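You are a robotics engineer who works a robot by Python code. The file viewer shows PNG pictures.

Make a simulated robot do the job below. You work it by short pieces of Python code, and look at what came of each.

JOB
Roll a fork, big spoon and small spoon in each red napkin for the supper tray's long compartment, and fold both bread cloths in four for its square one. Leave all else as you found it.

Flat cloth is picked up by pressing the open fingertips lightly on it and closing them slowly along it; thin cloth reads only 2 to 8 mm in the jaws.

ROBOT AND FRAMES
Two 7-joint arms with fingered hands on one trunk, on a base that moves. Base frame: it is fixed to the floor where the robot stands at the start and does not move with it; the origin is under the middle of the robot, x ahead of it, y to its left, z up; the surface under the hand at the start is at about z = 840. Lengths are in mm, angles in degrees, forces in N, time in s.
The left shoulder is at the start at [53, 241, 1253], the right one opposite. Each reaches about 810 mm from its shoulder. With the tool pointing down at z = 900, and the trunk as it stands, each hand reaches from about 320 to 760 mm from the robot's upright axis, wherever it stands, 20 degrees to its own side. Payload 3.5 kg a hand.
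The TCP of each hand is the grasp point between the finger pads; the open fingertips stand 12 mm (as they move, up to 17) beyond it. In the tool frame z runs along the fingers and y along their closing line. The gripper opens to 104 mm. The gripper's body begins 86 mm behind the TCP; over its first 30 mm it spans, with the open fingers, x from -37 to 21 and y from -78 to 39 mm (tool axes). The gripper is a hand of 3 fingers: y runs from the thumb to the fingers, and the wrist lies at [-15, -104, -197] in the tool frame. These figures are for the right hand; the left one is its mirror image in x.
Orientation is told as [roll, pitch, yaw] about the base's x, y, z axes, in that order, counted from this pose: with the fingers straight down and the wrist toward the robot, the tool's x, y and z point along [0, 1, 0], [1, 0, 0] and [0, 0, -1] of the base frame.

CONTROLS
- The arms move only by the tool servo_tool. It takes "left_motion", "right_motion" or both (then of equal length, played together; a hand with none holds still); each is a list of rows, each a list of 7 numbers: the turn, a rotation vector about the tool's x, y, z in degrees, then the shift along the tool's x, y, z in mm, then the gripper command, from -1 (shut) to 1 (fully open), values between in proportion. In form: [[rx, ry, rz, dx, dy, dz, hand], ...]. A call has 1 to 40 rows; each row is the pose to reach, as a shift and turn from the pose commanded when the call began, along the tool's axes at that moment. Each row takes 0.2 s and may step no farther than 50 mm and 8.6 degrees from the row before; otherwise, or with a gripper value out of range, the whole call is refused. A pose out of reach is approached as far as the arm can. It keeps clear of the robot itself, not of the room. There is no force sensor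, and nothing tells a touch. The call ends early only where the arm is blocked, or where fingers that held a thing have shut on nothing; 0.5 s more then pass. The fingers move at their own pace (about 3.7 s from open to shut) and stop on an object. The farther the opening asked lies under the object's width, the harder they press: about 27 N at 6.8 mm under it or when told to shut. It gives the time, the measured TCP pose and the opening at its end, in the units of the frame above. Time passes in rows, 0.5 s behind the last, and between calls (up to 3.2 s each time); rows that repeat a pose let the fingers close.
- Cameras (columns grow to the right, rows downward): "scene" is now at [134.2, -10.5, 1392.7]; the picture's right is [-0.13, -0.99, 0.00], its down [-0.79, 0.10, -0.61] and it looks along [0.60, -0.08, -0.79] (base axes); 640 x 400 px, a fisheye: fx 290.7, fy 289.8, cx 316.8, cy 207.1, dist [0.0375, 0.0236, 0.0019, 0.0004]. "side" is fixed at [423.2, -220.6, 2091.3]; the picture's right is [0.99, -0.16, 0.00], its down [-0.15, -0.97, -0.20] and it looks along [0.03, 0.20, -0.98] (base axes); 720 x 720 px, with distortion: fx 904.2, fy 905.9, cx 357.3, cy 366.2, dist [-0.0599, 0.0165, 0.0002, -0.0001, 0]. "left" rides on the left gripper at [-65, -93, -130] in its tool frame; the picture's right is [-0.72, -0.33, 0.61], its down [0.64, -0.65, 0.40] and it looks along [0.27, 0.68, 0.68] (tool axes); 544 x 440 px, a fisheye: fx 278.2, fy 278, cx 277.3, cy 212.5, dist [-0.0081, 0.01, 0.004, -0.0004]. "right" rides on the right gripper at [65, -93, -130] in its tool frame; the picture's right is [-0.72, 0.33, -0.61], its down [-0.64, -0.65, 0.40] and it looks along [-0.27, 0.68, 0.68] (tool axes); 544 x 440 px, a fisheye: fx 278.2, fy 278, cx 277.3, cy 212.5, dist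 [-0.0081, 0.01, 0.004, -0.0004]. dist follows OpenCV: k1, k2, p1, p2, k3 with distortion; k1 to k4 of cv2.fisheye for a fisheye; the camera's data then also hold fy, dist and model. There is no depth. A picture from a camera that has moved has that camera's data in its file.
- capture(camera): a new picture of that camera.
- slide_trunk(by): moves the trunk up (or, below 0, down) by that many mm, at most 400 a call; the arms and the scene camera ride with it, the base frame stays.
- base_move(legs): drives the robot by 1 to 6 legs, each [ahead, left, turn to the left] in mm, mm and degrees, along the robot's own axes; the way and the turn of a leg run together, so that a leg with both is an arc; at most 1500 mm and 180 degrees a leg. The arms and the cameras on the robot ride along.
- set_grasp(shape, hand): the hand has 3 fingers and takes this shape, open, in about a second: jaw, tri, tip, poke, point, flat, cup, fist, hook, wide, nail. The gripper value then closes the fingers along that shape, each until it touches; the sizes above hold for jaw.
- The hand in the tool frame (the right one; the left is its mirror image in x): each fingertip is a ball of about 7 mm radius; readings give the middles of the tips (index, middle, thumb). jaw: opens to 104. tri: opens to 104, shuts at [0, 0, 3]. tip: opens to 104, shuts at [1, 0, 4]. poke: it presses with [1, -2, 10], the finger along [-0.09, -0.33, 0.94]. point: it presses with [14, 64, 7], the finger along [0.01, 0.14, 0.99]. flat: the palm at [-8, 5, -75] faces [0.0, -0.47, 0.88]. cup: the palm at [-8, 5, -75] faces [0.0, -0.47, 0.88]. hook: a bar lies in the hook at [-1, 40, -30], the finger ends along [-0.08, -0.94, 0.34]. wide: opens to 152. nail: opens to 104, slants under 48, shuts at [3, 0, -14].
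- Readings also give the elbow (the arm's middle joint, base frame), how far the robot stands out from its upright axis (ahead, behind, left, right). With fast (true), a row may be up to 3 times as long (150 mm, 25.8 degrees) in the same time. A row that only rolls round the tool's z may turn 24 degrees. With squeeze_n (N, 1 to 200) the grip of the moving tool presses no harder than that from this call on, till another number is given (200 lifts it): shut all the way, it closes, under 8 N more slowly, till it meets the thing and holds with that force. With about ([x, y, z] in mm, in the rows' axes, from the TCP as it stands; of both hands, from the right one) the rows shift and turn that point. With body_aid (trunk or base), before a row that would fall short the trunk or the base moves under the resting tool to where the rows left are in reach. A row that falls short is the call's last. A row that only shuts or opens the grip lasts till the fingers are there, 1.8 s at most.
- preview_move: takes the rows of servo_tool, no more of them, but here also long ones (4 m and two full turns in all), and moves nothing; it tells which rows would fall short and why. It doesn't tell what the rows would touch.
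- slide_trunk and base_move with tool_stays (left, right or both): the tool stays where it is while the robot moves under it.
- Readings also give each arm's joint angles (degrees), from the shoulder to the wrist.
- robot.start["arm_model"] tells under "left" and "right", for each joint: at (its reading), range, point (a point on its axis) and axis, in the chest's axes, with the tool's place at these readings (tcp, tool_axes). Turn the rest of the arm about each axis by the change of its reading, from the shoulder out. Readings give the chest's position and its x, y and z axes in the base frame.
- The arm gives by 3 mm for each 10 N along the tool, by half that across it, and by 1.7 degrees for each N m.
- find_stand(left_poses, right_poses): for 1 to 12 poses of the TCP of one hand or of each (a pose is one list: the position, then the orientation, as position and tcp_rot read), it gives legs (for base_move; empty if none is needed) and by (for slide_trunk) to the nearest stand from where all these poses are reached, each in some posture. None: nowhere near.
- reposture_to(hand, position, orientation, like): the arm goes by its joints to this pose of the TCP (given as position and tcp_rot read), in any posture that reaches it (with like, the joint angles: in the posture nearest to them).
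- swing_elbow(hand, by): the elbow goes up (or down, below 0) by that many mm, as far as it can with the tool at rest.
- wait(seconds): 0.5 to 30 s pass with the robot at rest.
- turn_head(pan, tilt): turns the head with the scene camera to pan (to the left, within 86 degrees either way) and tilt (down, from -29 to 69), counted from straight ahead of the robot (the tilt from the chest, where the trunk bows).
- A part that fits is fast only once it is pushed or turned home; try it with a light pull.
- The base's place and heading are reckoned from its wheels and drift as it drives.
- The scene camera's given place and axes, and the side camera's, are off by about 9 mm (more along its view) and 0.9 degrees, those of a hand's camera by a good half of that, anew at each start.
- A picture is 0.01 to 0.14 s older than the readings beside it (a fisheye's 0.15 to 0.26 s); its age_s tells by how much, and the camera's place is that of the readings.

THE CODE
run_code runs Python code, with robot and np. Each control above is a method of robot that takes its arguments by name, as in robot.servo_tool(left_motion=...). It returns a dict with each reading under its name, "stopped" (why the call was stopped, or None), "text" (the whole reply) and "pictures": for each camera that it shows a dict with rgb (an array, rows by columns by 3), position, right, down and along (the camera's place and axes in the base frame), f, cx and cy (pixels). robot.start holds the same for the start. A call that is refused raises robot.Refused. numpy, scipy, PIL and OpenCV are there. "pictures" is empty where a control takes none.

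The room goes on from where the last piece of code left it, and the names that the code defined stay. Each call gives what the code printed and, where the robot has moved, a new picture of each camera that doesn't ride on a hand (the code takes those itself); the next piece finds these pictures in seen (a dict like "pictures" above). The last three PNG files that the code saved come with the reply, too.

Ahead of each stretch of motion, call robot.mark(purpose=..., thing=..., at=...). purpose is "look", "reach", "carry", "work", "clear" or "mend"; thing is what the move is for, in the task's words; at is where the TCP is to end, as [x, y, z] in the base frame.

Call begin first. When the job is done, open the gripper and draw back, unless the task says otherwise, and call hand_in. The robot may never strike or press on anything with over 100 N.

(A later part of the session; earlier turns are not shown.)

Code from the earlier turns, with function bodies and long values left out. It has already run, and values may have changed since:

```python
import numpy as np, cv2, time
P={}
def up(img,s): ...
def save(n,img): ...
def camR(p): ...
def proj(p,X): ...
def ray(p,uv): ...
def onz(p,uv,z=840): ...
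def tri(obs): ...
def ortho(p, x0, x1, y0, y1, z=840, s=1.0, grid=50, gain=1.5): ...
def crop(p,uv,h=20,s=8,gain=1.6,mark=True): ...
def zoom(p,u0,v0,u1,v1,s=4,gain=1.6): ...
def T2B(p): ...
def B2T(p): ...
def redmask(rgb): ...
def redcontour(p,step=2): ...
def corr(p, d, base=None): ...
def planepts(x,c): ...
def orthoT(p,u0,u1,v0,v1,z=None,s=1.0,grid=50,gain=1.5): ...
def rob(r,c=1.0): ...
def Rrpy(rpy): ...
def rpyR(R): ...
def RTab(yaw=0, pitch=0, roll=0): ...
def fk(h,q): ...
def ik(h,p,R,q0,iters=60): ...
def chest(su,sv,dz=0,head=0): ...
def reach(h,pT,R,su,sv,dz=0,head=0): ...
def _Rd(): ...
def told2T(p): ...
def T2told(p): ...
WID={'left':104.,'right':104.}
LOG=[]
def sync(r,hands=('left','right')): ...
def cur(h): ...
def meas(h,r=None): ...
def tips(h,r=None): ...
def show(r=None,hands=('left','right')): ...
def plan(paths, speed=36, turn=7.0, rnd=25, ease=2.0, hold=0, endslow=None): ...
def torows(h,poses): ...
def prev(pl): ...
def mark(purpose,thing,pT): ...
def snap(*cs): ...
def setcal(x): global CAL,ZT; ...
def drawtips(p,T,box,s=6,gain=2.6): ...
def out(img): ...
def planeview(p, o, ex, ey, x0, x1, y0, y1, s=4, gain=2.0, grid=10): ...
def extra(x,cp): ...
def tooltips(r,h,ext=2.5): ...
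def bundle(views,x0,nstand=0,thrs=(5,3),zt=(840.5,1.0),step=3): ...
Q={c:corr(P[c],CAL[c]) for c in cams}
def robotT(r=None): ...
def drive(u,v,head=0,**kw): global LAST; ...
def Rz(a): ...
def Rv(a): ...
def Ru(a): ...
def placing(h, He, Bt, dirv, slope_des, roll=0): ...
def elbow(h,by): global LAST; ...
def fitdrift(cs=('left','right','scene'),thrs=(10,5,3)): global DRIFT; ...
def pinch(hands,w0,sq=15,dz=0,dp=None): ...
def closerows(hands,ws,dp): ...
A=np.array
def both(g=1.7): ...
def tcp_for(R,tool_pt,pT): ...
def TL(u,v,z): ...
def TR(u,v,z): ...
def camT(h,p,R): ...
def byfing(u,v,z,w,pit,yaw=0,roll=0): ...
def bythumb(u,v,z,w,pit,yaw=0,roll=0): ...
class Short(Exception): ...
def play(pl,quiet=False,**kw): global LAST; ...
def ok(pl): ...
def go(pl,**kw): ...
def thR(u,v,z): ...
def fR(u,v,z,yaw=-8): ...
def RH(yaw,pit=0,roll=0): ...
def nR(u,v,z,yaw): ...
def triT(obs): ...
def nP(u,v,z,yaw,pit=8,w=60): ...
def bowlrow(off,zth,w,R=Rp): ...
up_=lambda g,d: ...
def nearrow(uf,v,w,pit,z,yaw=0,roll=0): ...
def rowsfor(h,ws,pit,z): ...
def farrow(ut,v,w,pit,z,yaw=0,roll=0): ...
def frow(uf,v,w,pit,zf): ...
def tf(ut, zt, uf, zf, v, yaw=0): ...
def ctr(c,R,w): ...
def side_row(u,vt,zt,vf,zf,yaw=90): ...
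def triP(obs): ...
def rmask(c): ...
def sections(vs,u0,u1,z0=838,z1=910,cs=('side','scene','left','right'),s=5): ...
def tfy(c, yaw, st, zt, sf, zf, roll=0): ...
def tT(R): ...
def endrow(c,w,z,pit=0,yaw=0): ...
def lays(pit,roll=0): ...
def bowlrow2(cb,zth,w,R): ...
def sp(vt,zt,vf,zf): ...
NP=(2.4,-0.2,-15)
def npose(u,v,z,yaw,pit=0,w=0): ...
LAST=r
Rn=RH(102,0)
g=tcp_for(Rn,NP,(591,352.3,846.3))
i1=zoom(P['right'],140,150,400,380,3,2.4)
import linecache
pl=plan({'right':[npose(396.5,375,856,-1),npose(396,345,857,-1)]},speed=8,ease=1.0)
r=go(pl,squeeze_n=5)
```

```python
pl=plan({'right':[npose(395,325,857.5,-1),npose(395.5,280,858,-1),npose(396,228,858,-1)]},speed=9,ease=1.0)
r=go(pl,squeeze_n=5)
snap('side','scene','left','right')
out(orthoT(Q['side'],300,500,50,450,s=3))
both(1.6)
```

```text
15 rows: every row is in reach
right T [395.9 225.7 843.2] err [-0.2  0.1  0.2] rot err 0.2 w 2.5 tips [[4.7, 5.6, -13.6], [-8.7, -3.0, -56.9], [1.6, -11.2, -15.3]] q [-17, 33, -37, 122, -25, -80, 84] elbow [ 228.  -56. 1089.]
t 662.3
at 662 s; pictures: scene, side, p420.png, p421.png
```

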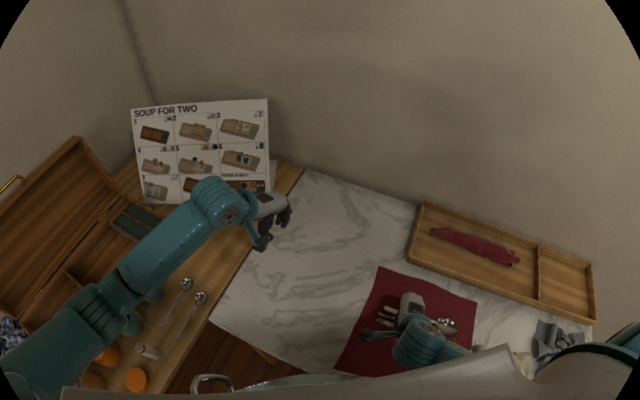

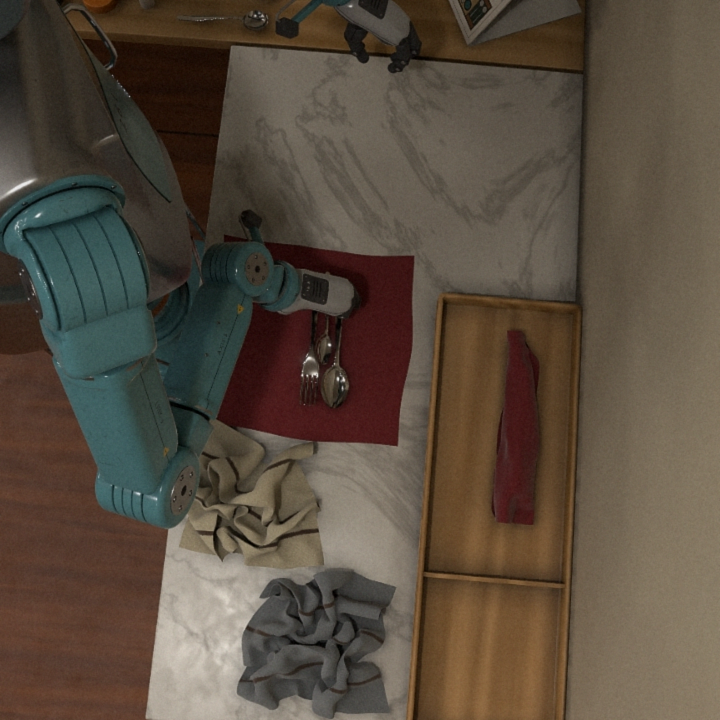

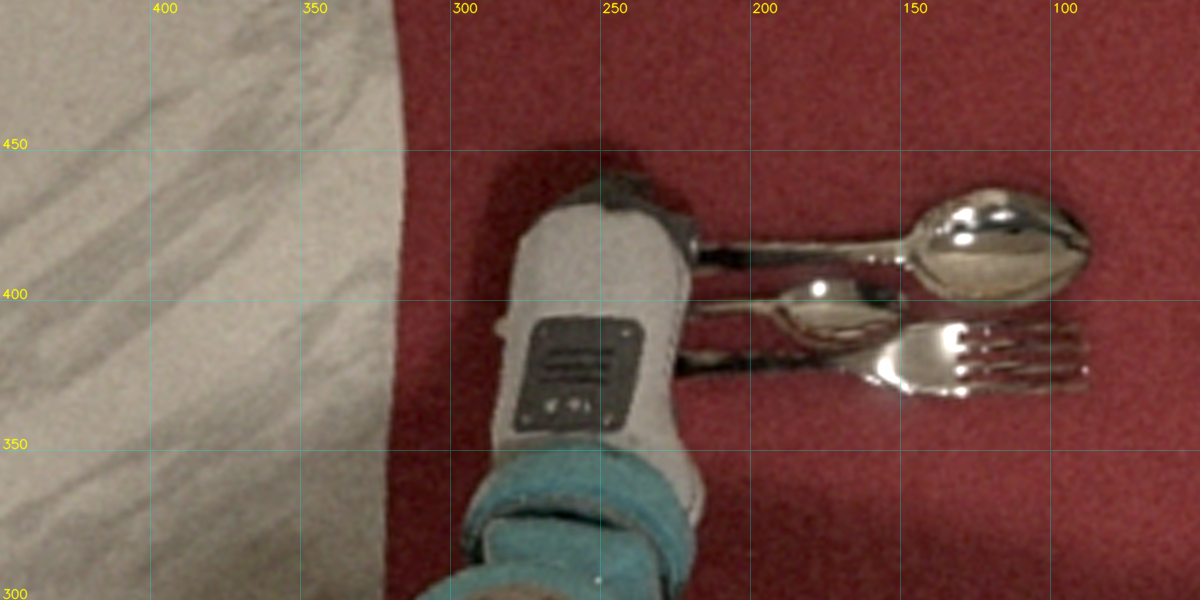

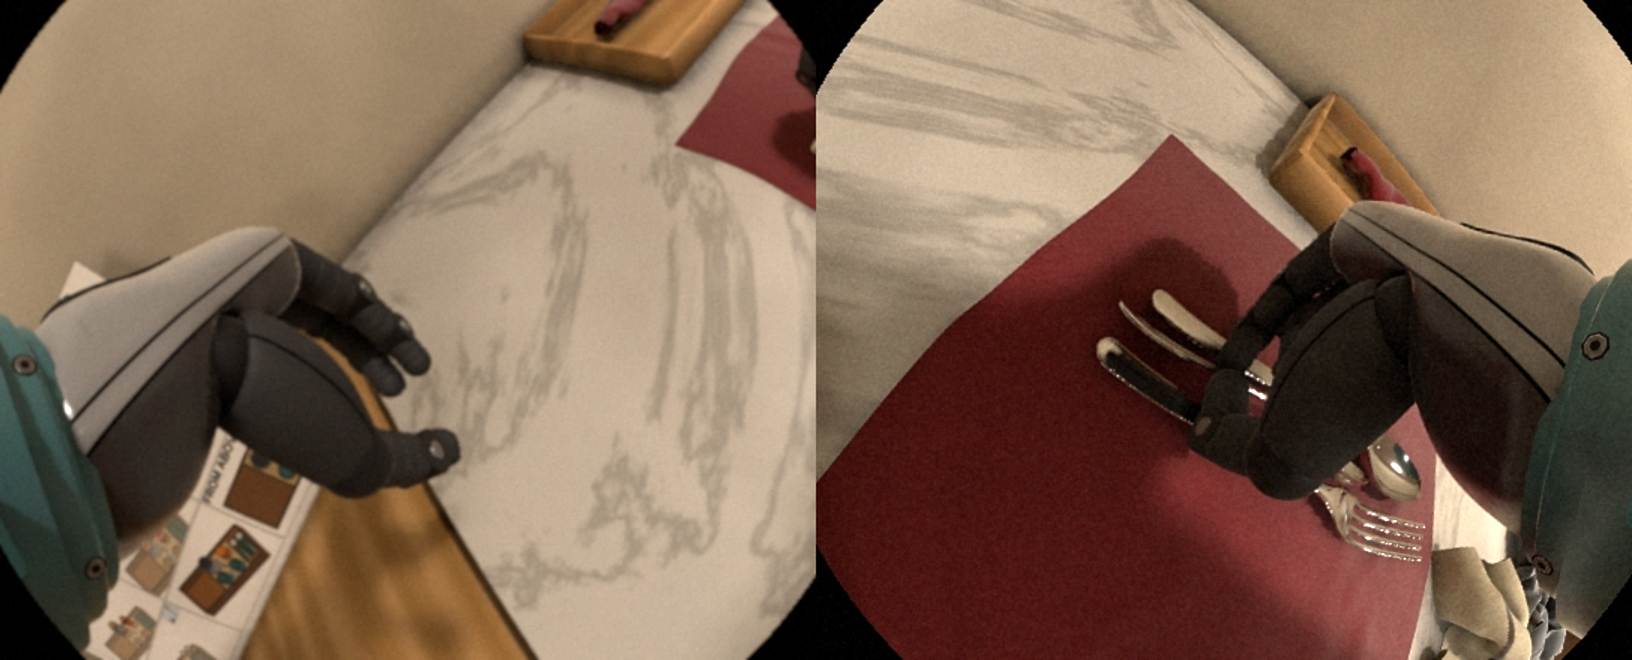

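```python
r=play({'right':[npose(396,224,857,-1),npose(396,222,856,-1)]},squeeze_n=5)
mark('clear','small spoon',npose(396,222,900,-1)[0])
rows=[npose(396,222,856.5,-1,-3,8),npose(396,222,857.5,-1,-5,16),npose(396,222,864,-1,-5,18),npose(396,222,880,-1,-5,18),npose(394,222,905,-1,-5,18),npose(390,222,925,-1,-5,18)]
r=go({'right':rows})
snap('side','scene','left','right')
out(orthoT(Q['side'],300,500,50,450,s=3))
both(1.6)
```

```text
right T [396.4 219.5 841.1] err [ 0.2 -0.1  0.1] rot err 0.2 w 2.5 tips [[4.7, 5.6, -13.6], [-8.7, -3.0, -56.9], [1.6, -11.2, -15.3]] q [-18, 34, -37, 122, -25, -79, 84] elbow [ 228.  -61. 1092.]
t 662.9
6 rows: every row is in reach
right T [391.7 219.1 910.5] err [ 0.3 -0.5  0.4] rot err 0.2 w 17.1 tips [[3.5, 16.2, -12.7], [-8.8, -4.4, -47.3], [1.3, -16.5, -15.1]] q [-20, 35, -37, 136, -31, -89, 80] elbow [ 222.  -70. 1097.]
t 664.6
at 665 s; pictures: scene, side, p422.png, p423.png
```

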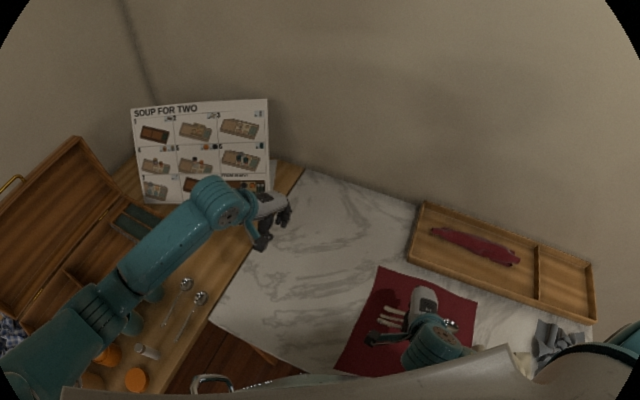

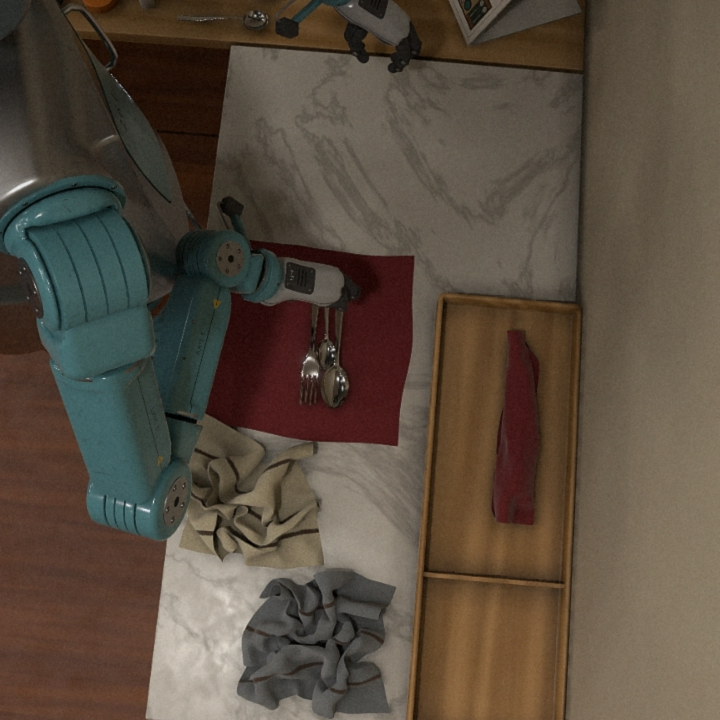

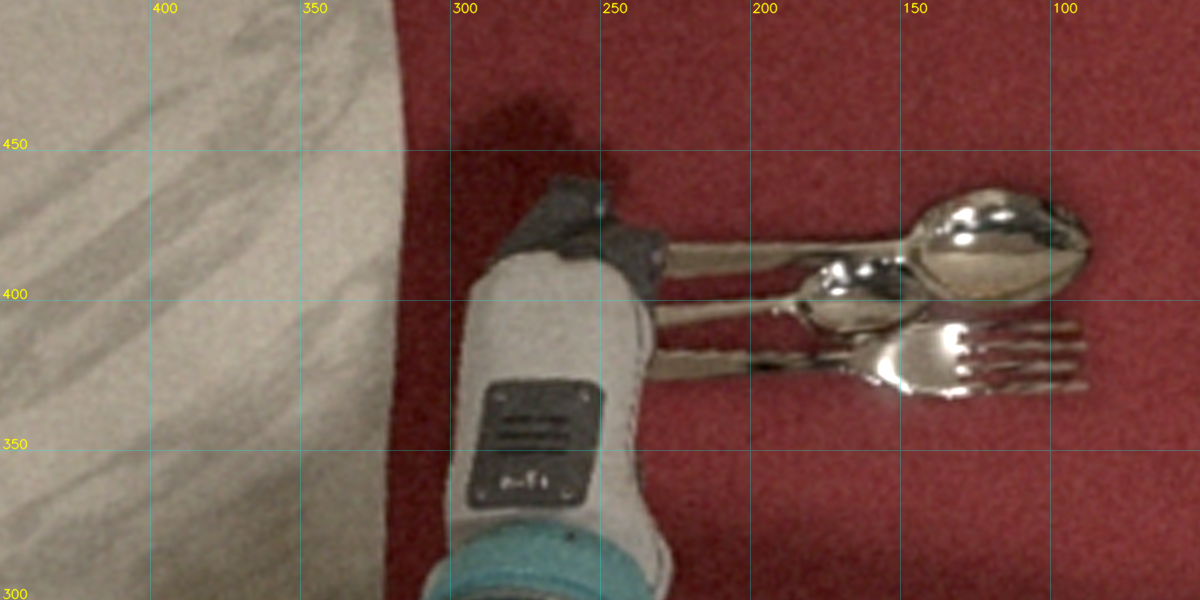

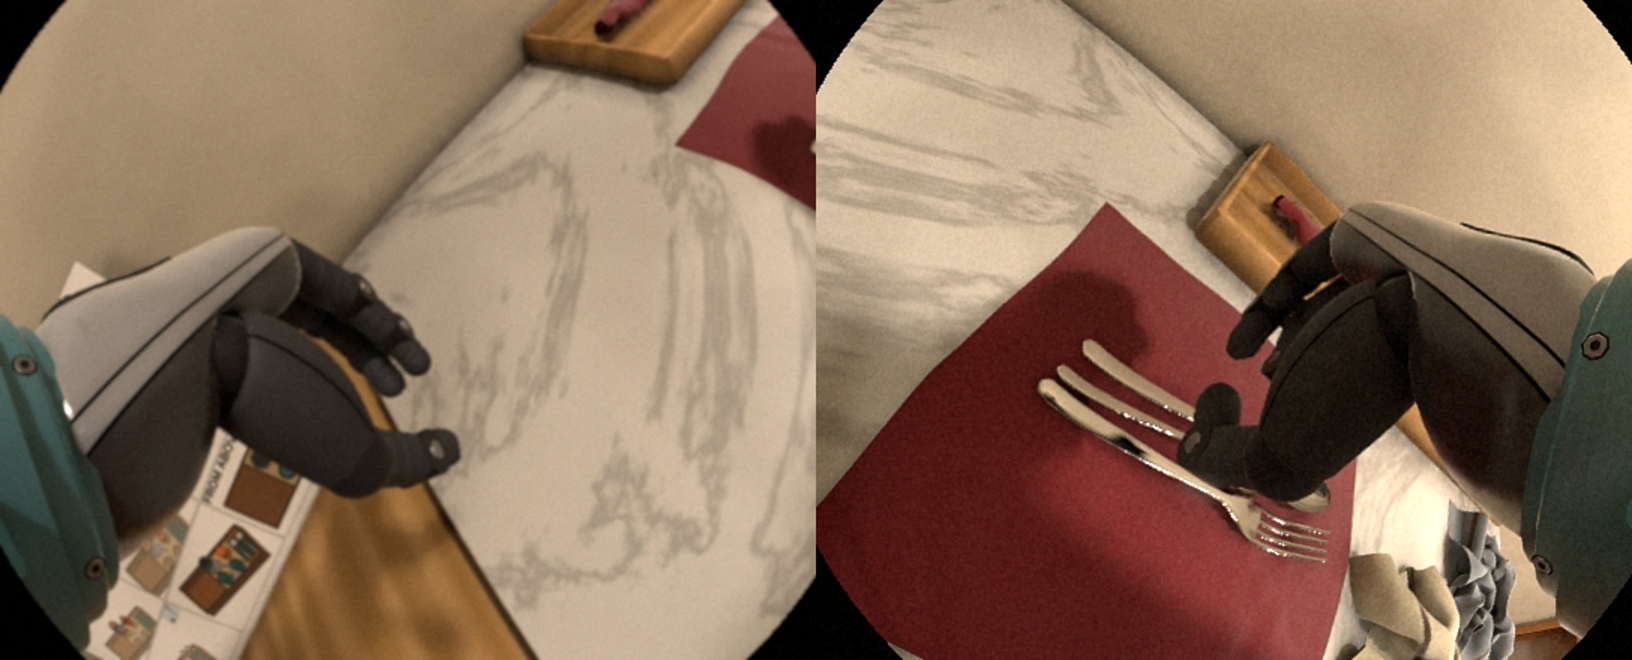

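```python
ks=sorted([k for k in linecache.cache if k.startswith('code')],key=lambda k:int(k[4:]) if k[4:].isdigit() else 0)
print(ks[0],ks[-1],len(ks))
import re
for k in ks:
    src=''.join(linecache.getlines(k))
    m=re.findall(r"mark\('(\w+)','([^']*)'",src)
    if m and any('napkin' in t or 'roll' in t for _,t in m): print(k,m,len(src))
```

```text
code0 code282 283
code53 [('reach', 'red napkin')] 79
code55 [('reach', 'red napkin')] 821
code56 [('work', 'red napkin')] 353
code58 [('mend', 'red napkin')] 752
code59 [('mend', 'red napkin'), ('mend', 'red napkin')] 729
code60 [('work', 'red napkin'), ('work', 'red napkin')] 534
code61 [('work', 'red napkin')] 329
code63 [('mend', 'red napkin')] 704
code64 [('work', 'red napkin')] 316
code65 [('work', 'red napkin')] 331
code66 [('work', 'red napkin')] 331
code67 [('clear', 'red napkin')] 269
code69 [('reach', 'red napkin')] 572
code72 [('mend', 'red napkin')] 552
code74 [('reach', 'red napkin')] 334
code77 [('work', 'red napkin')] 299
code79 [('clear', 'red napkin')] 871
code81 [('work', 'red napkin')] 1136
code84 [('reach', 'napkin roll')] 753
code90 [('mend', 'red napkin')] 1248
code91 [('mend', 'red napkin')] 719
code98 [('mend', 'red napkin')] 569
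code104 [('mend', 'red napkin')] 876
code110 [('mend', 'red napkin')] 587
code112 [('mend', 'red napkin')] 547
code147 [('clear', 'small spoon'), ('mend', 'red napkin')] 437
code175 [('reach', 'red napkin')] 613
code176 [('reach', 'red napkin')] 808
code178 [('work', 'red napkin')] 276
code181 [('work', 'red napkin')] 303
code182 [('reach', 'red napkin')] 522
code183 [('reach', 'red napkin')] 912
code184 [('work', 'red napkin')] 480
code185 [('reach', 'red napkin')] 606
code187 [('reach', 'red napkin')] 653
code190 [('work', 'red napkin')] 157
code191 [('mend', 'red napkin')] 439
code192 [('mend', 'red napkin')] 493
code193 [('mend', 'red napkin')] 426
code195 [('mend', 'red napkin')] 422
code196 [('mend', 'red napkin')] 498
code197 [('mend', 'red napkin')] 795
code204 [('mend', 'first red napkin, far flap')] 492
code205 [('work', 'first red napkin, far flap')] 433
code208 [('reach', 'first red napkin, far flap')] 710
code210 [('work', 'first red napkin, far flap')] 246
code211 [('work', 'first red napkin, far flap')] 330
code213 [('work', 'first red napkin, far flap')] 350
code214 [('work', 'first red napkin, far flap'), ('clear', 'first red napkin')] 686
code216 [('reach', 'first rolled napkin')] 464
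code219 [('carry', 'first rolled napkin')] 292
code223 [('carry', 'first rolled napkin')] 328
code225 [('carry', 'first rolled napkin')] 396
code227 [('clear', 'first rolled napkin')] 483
at 665 s; pictures: none, as the robot has not moved
```

```python
poses={'farL':('left',farrow(455,296,40,3,851.2)),'farR':('right',farrow(455,62,40,3,851.2)),
'layL':('left',endrow((385,296),0,865,-22)),'layR':('right',endrow((385,62),0,865,-22)),
'nearL':('left',nearrow(297,300,38,-2.5,852)),'nearR':('right',nearrow(297,95,38,-2.5,852)),
'nearLup':('left',endrow((280,300),0,890,0)),'nearRup':('right',endrow((280,85),0,890,0)),
'lay2L':('left',endrow((440,300),0,862,22)),'lay2R':('right',endrow((440,75),0,862,22))}
print(list(poses))
for su,dz in [(-70,0),(-70,90),(-40,0),(-40,90),(-10,90),(-100,0)]:
    print(su,dz,[int(round(reach(h,g[0],g[1],su,180,dz,0)[0])) for k,(h,g) in poses.items()])
tr={'a':(590,935,18),'b':(578,900,20),'c':(620,863,28),'c2':(620,863,15)}
for su,dz in [(-40,0),(0,0),(30,0),(50,0),(30,90),(50,90)]:
    print('tray',su,dz,[[int(round(reach(h,A([u,v,z]),RTab(0,p_,0),su,80,dz,0)[0])) for h,v in(('left',195),('right',-35))] for u,z,p_ in tr.values()])
print(LAST['chest'] if 'chest' in LAST else [k for k in LAST.keys()])
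```

```text
['farL', 'farR', 'layL', 'layR', 'nearL', 'nearR', 'nearLup', 'nearRup', 'lay2L', 'lay2R']
-70 0 [44, 44, 27, 27, 13, 16, 9, 11, 32, 32]
-70 90 [40, 41, 45, 45, 29, 32, 23, 25, 40, 38]
-40 0 [40, 40, 23, 23, 9, 12, 5, 7, 30, 30]
-40 90 [44, 44, 41, 41, 26, 29, 19, 22, 42, 41]
-10 90 [47, 47, 37, 37, 23, 26, 16, 18, 39, 39]
-100 0 [43, 43, 33, 32, 17, 20, 14, 16, 35, 35]
tray -40 0 [[30, 30], [29, 29], [-83, -83], [-18, -18]]
tray 0 0 [[33, 33], [35, 35], [-29, -30], [31, 31]]
tray 30 0 [[30, 30], [32, 32], [25, 25], [37, 37]]
tray 50 0 [[28, 28], [30, 30], [31, 31], [40, 40]]
tray 30 90 [[39, 39], [37, 37], [-36, -36], [29, 29]]
tray 50 90 [[38, 38], [40, 40], [-12, -11], [33, 33]]
['stopped', 'text', 't', 'left_position', 'left_tcp_rot', 'left_width', 'left_shape', 'left_fingertips', 'left_joint angles', 'left_elbow', 'right_position', 'right_tcp_rot', 'right_width', 'right_shape', 'right_fingertips', 'right_joint angles', 'right_elbow', "right joints allow a turn about the tool's z of", 'trunk travel left (down, up)', 'robot x, y, heading', 'stands out', 'chest position', 'chest axes', 'head pan, tilt', 'pictures']
at 665 s; pictures: none, as the robot has not moved
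```

```python
for su,sv,dz in [(30,130,90),(20,130,90),(10,140,90),(30,130,130),(20,150,110)]:
    print(su,sv,dz,[int(round(reach(h,g[0],g[1],su,sv,dz,0)[0])) for k,(h,g) in poses.items()])
for su,sv,dz in [(30,130,0),(20,130,0),(20,130,-30),(10,140,-30),(20,150,-20),(20,150,30)]:
    print('tray',su,sv,dz,[[int(round(reach(h,A([u,v,z]),RTab(0,p_,0),su,sv,dz,0)[0])) for h,v in(('left',200),('right',-30))] for u,z,p_ in tr.values()])
print(LAST['trunk travel left (down, up)'],LAST['stands out'],LAST['chest position'],LAST['head pan, tilt'])
for h in ('left','right'): print(h,cur(h)[0],LAST[h+'_joint angles'])
g=poses['nearL'][1]; print(reach('left',g[0],g[1],20,140,90,0))
```

```text
30 130 90 [47, 43, 30, 37, 18, 28, 10, 21, 40, 34]
20 130 90 [49, 42, 31, 38, 18, 28, 10, 21, 40, 35]
10 140 90 [51, 43, 32, 38, 19, 29, 12, 21, 40, 36]
30 130 130 [54, 40, 40, 46, 27, 34, 18, 28, 45, 38]
20 150 110 [52, 44, 37, 41, 24, 32, 15, 23, 42, 39]
tray 30 130 0 [[29, 31], [31, 33], [11, 32], [30, 43]]
tray 20 130 0 [[30, 31], [32, 33], [-17, 26], [28, 41]]
tray 20 130 -30 [[28, 29], [29, 30], [-9, 32], [30, 40]]
tray 10 140 -30 [[29, 30], [30, 31], [-23, 25], [26, 42]]
tray 20 150 -20 [[29, 30], [30, 32], [-17, 33], [26, 42]]
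tray 20 150 30 [[30, 35], [30, 37], [-38, 11], [22, 41]]
[-439.0, 315.0] [530.0, 240.0, 390.0, 470.0] [135.4, 278.4, 1344.6] [-7.3, 52.5]
left [440. 560. 960.] [39.5, 18.5, -54.0, 94.9, 31.2, -66.5, 15.1]
right [391.46445985 219.57407217 910.07451068] [-20.4, 34.6, -37.2, 135.7, -30.8, -89.2, 80.2]
(np.float64(18.60499109341515), array([  5.17898734,  45.29155522, -71.65285699, 125.39500891, -26.69647224, -74.15201324,  83.60395023]), array([[  72.416     ,  313.5       , 1343.474     ],
       [  72.416     ,  380.5       , 1343.474     ],
       [  72.38060043,  444.8078288 , 1279.77625644],
       [  81.26168109,  575.6933915 , 1111.95719387],
       [ 109.35305254,  496.06703475, 1071.48059736],
       [ 157.8725476 ,  315.06711683, 1044.50496994],
       [ 192.80793582,  315.10756821, 1002.10831725]]))
at 665 s; pictures: none, as the robot has not moved
```

```python
mark('reach','second red napkin, far edge',(283,-96,910))
drive(30,140,0)
r=robot.set_grasp(shape='jaw',hand='right'); LAST=r; LOG.append(r); WID['right']=104; sync(r)
fitdrift(('left','right','scene'))
print(robotT(),cur('left')[0],cur('right')[0])
out(orthoT(Q['side'],180,600,-150,400,s=2.0)); both()
```

```text
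leg [ -63.1 -138.7] -31.6
left T [503.8 163.7 960.2] err [0. 0. 0.] rot err 0.0 w 29.1 tips [[-6.4, 21.4, 4.3], [10.6, 21.0, 3.6], [0.3, -22.3, 2.9]] q [40, 18, -54, 95, 31, -66, 15] elbow [ 256.  455. 1119.]
right T [ 283.2 -100.   910.2] err [0. 0. 0.] rot err 0.0 w 17.1 tips [[3.5, 16.2, -12.7], [-8.8, -4.1, -46.3], [1.3, -16.5, -15.1]] q [-20, 34, -37, 136, -31, -89, 80] elbow [ -12. -257. 1097.]
t 666.8
robot [ 30.1 141.5   0.1]
drift [ 1.18 -0.01  0.28] rms 0.78 {'left': 250, 'right': 153, 'scene': 168}
(np.float64(30.74432160889798), np.float64(143.99945369605322), np.float64(0.7791623376196402)) [504.37954116 172.35926326 959.9       ] [286.96347819 -94.11838226 910.2       ]
at 668 s; pictures: scene, side, p424.png, p425.png
```

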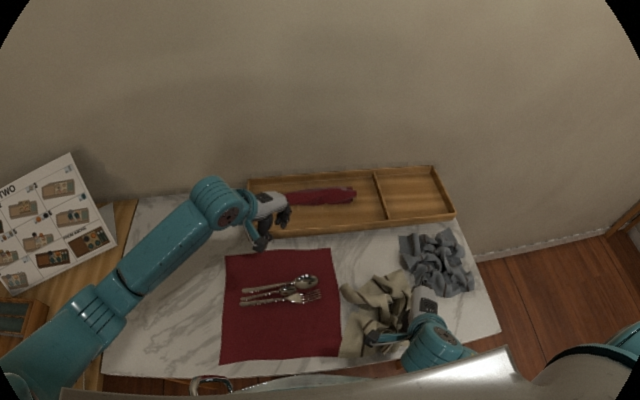

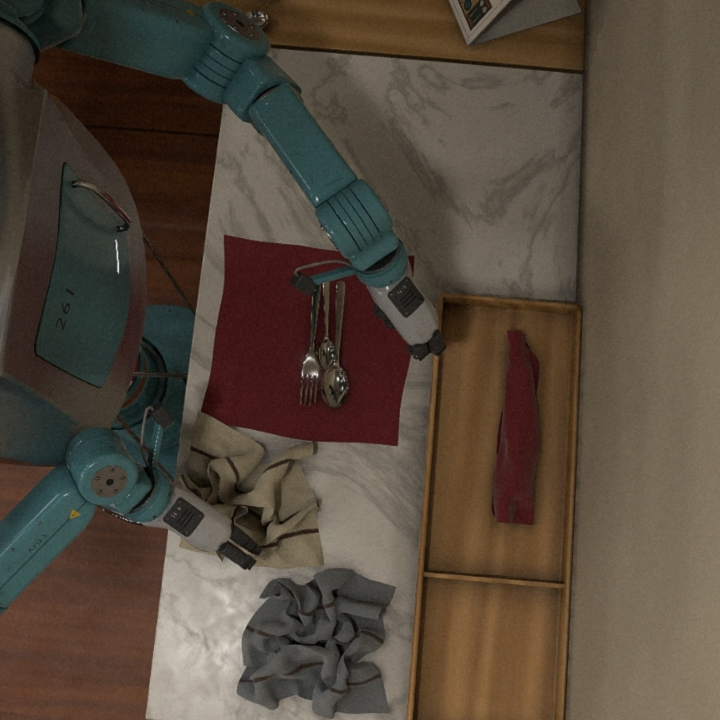

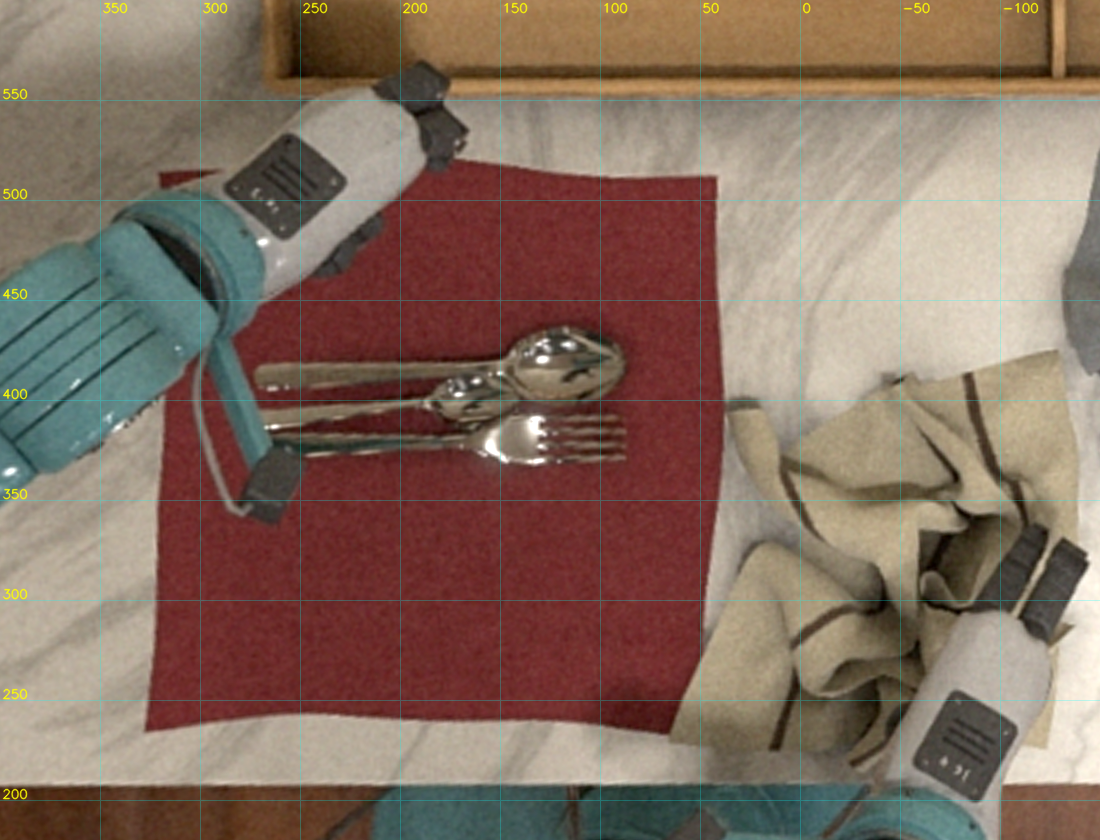

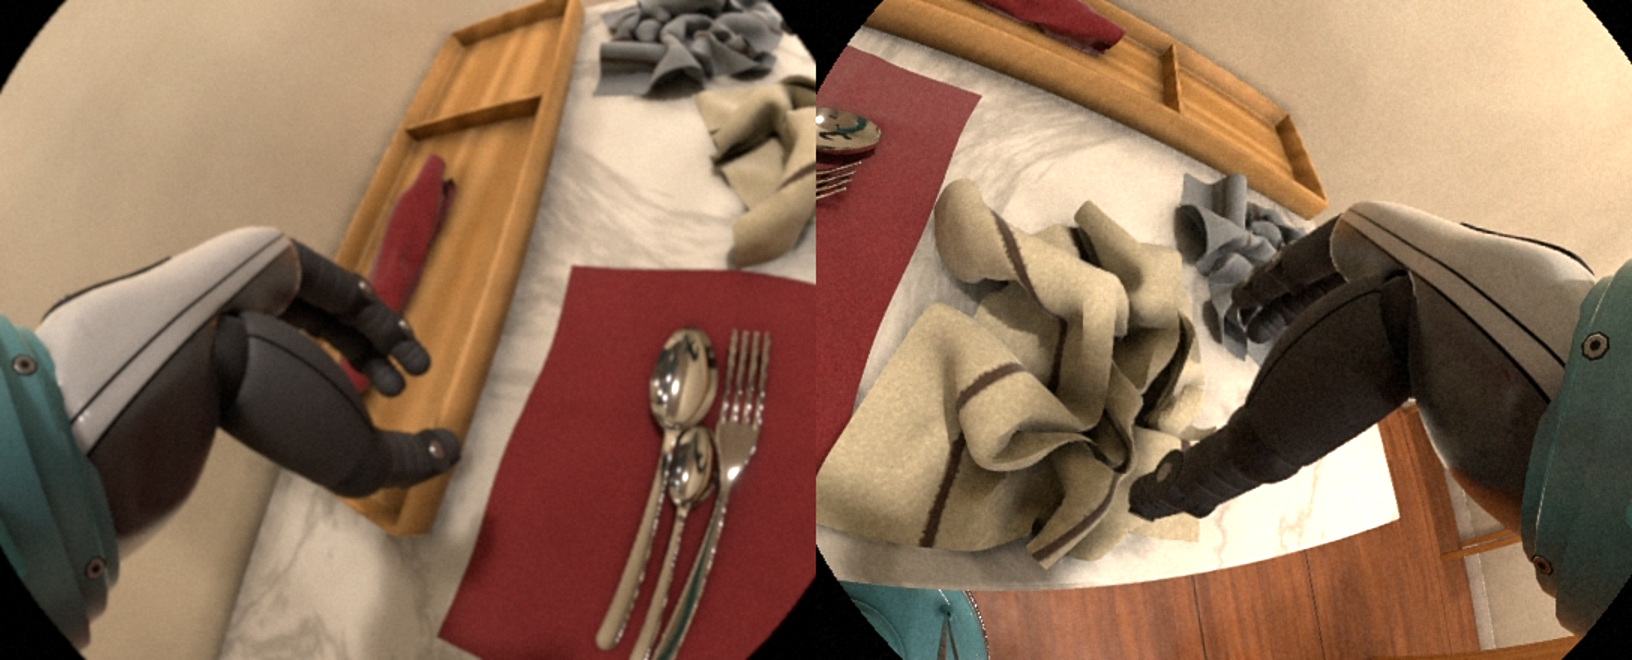

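```python
UT={'left':453.4,'right':450.6}; VV={'left':297.,'right':63.}
mark('reach','second red napkin, far edge',farrow(UT['right'],VV['right'],40,3,851.2)[0])
pl=plan({'left':[(A([490,260,925.]),RTab(-10,2,0),38),farrow(UT['left'],VV['left'],40,3,885),farrow(UT['left'],VV['left'],40,3,864)],
         'right':[(A([420,20,915.]),RTab(-8,2,0),52),farrow(UT['right'],VV['right'],40,3,887),farrow(UT['right'],VV['right'],40,3,864)]},speed=[30,22,10])
go(pl,squeeze_n=27)
snap('side','scene','left','right'); both()
print(tips('left').round(1),tips('right').round(1))
out(np.concatenate([orthoT(Q['left'],420,560,230,370,s=4,grid=20,gain=1.9),orthoT(Q['right'],420,560,-10,130,s=4,grid=20,gain=1.9)],1))
```

```text
18 rows: every row is in reach
left T [481.7 297.3 864.1] err [0.2 0.3 0.1] rot err 0.1 w 40.3 tips [[-6.3, 27.2, 4.1], [11.1, 26.9, 4.5], [0.1, -26.9, 3.1]] q [21, 24, -45, 96, 6, -67, 47] elbow [ 170.  489. 1081.]
right T [478.3  63.1 863.8] err [-0.4  0.1 -0.2] rot err 0.3 w 38.8 tips [[6.3, 27.4, 3.7], [-10.9, 27.0, 4.4], [0.5, -27.6, 2.8]] q [20, 12, -44, 92, -4, -72, 48] elbow [ 178. -142. 1065.]
t 672.2
[[508.6 291.  858.6]
 [508.3 308.4 858.2]
 [454.6 297.4 862.4]] [[505.5  69.3 858.7]
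 [505.   52.1 858. ]
 [450.6  63.7 862.5]]
at 672 s; pictures: scene, side, p426.png, p427.png
```

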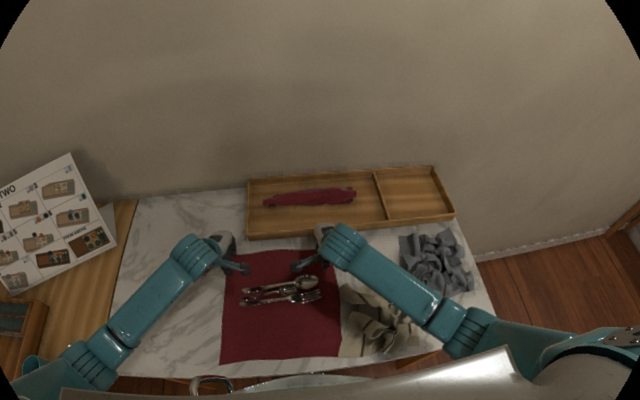

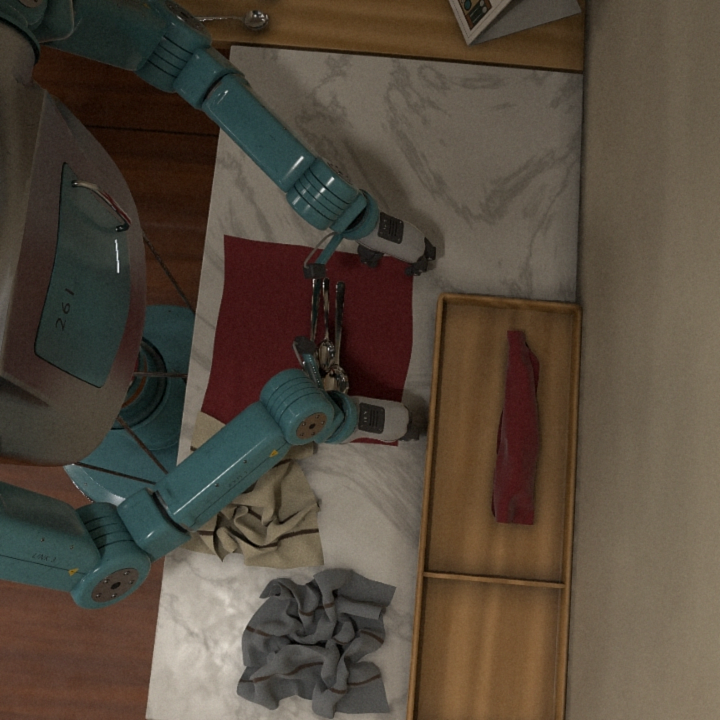

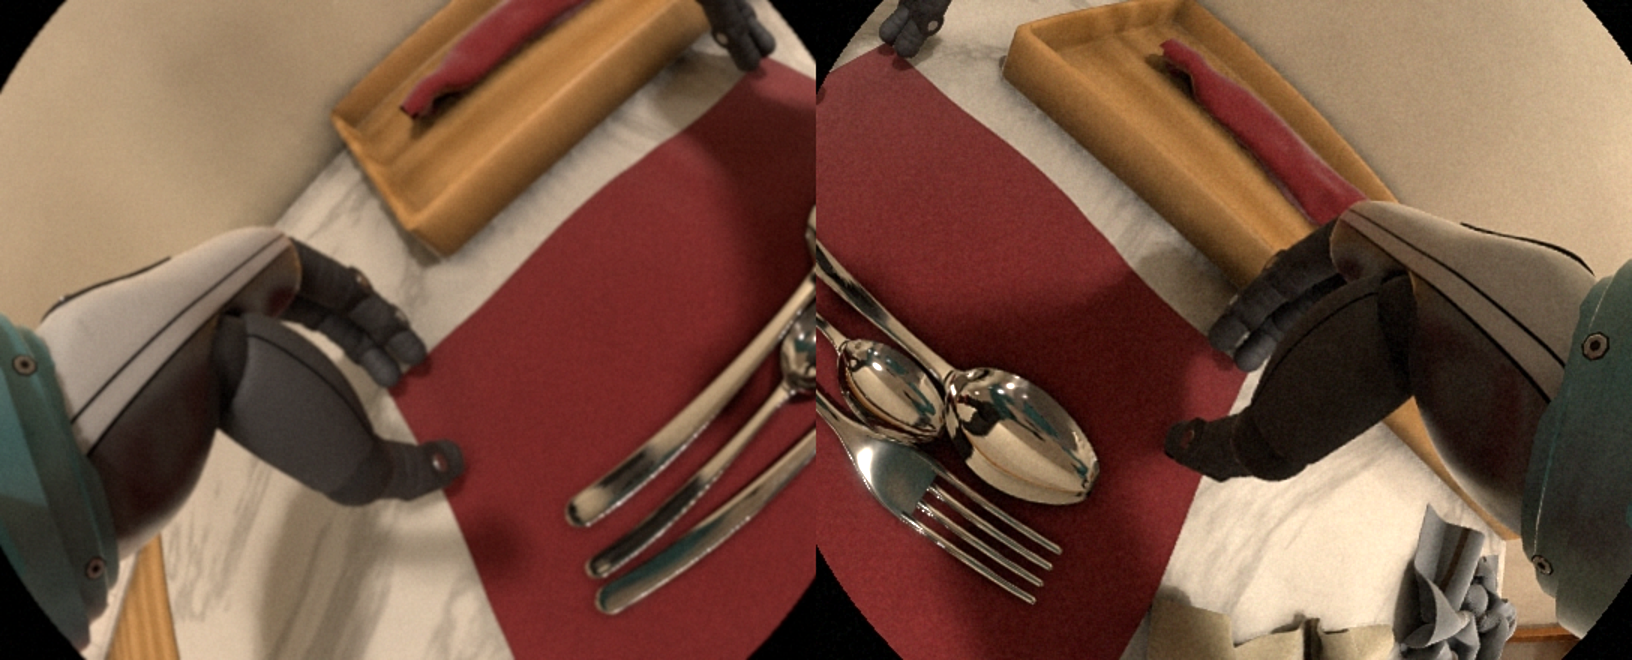

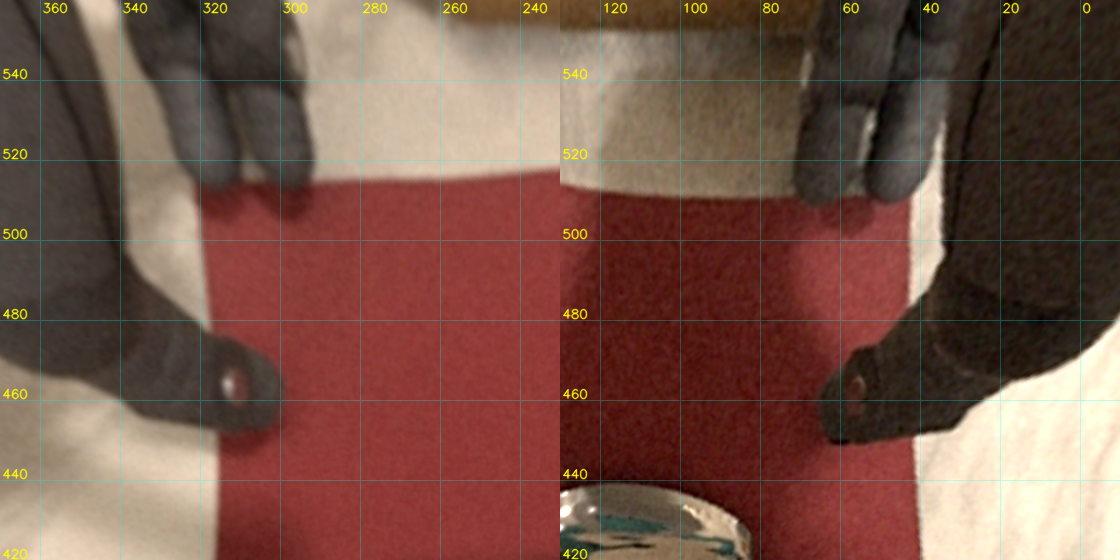

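```python
UT={'left':453.4,'right':450.0}; ZZ={'left':851.2,'right':851.6}
pl=plan({h:[farrow(UT[h],VV[h],40,3,ZZ[h]+5),farrow(UT[h],VV[h],40,3,ZZ[h])] for h in UT},speed=[6,3],ease=0.8)
go(pl,squeeze_n=27); print(tips('left').round(1),tips('right').round(1))
mark('work','second red napkin, far edge',farrow(UT['right'],VV['right'],0,0,851.2)[0])
pl={h:[farrow(UT[h],VV[h],40-3.6*k,3-0.3*k,ZZ[h]) for k in (1,1,2,2,3,3,4,4,5,5,6,6)] for h in UT}
r=play(pl,squeeze_n=27); print(tips('left').round(1),tips('right').round(1))
snap('side','scene','left','right'); both()
```

```text
4 rows: every row is in reach
left T [482.1 297.6 853.6] err [0.6 0.6 2.4] rot err 0.3 w 40.3 tips [[-6.3, 27.2, 4.1], [11.1, 26.9, 4.5], [0.1, -26.9, 3.1]] q [20, 24, -45, 94, 5, -65, 47] elbow [ 169.  487. 1079.]
right T [478.4  63.  853. ] err [0.3 0.  1.4] rot err 0.4 w 40.0 tips [[6.3, 27.4, 3.7], [-10.9, 27.0, 4.4], [0.5, -27.6, 2.8]] q [20, 13, -46, 90, -4, -70, 49] elbow [ 179. -143. 1065.]
t 673.5
[[509.1 291.3 848.2]
 [508.7 308.7 847.8]
 [455.1 297.7 851.8]] [[505.6  69.2 848. ]
 [505.1  52.  847.3]
 [450.7  63.6 851.5]]
left T [471.4 297.4 853. ] err [0.7 0.4 1.8] rot err 0.2 w 18.6 tips [[-6.7, 16.0, 4.4], [10.9, 16.2, 4.7], [-0.1, -17.3, 3.1]] q [18, 25, -46, 96, 2, -64, 50] elbow [ 159.  494. 1078.]
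right T [467.5  63.3 852.3] err [0.2 0.3 0.7] rot err 0.3 w 17.7 tips [[6.0, 15.2, 4.0], [-11.1, 14.7, 3.5], [0.1, -16.4, 3.1]] q [17, 14, -46, 93, -7, -69, 51] elbow [ 167. -148. 1061.]
t 676.3
[[487.3 290.7 848.3]
 [487.5 308.3 848. ]
 [454.  297.3 850.2]] [[482.6  69.3 848. ]
 [482.1  52.2 848.5]
 [451.   63.5 849.5]]
at 676 s; pictures: scene, side, p428.png
```

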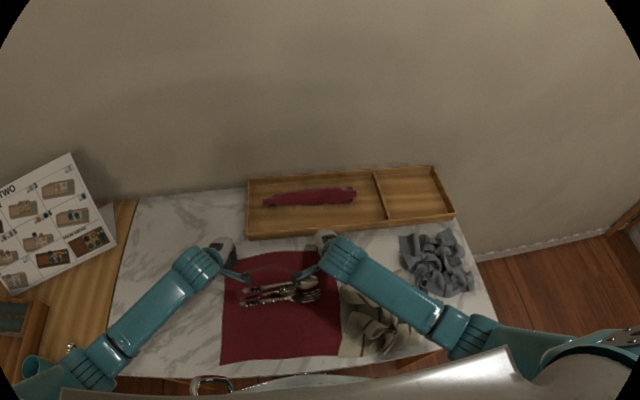

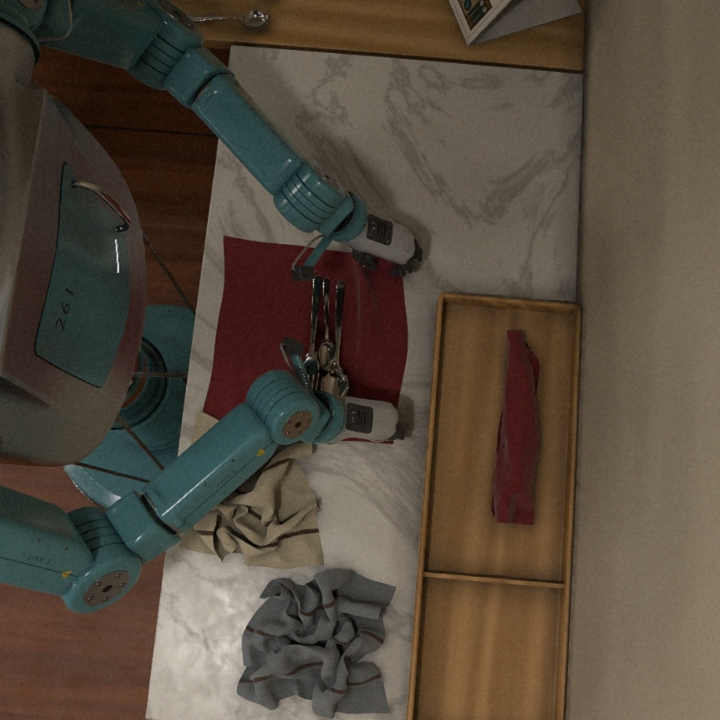

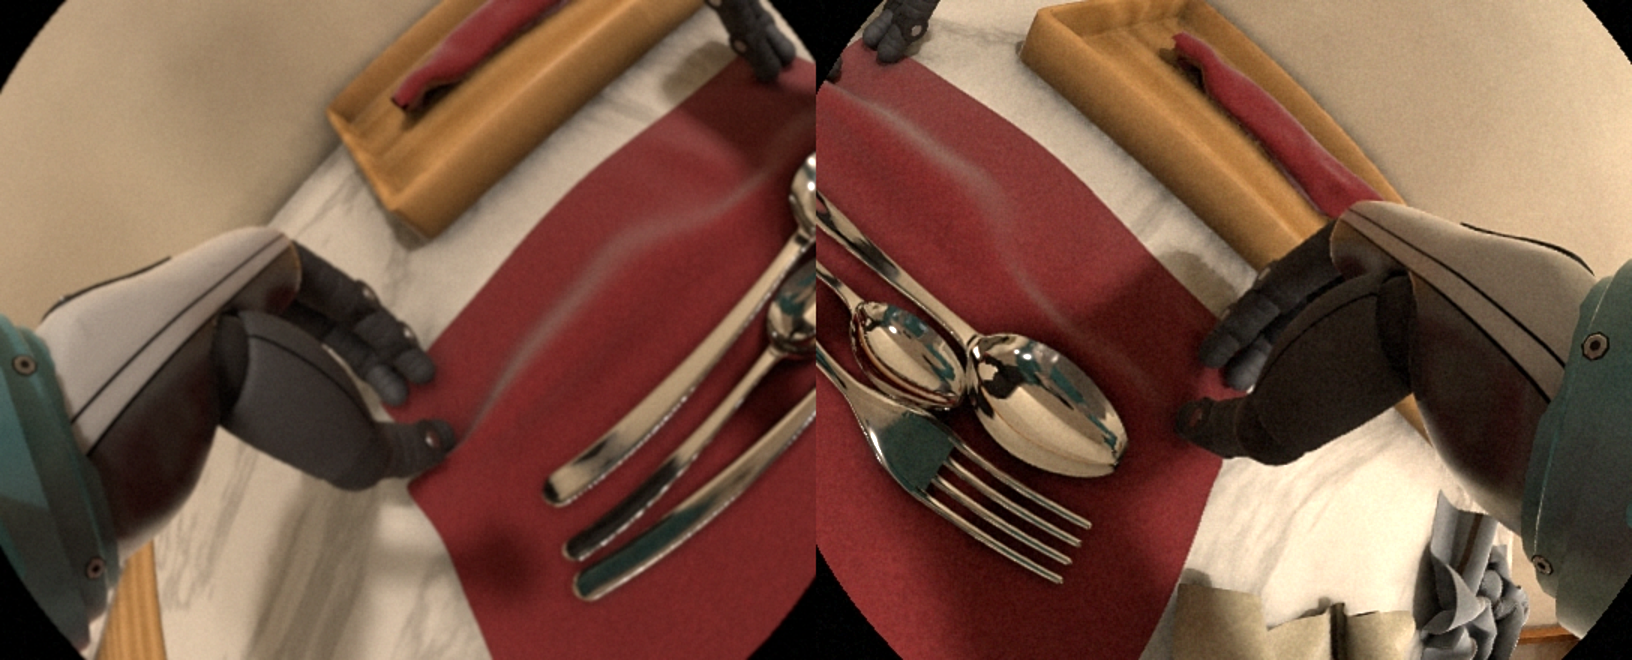

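```python
out(np.concatenate([orthoT(Q['left'],400,540,220,360,s=4,grid=20,gain=2.2),orthoT(Q['right'],400,540,0,140,s=4,grid=20,gain=2.4)],1))
out(np.concatenate([zoom(P['left'],220,200,380,360,5,2.2),zoom(P['right'],170,180,330,340,5,2.4)],1))
out(orthoT(Q['side'],380,560,0,360,s=3.5,gain=2))
```

```text
at 676 s; pictures: p429.png, p430.png, p431.png
```

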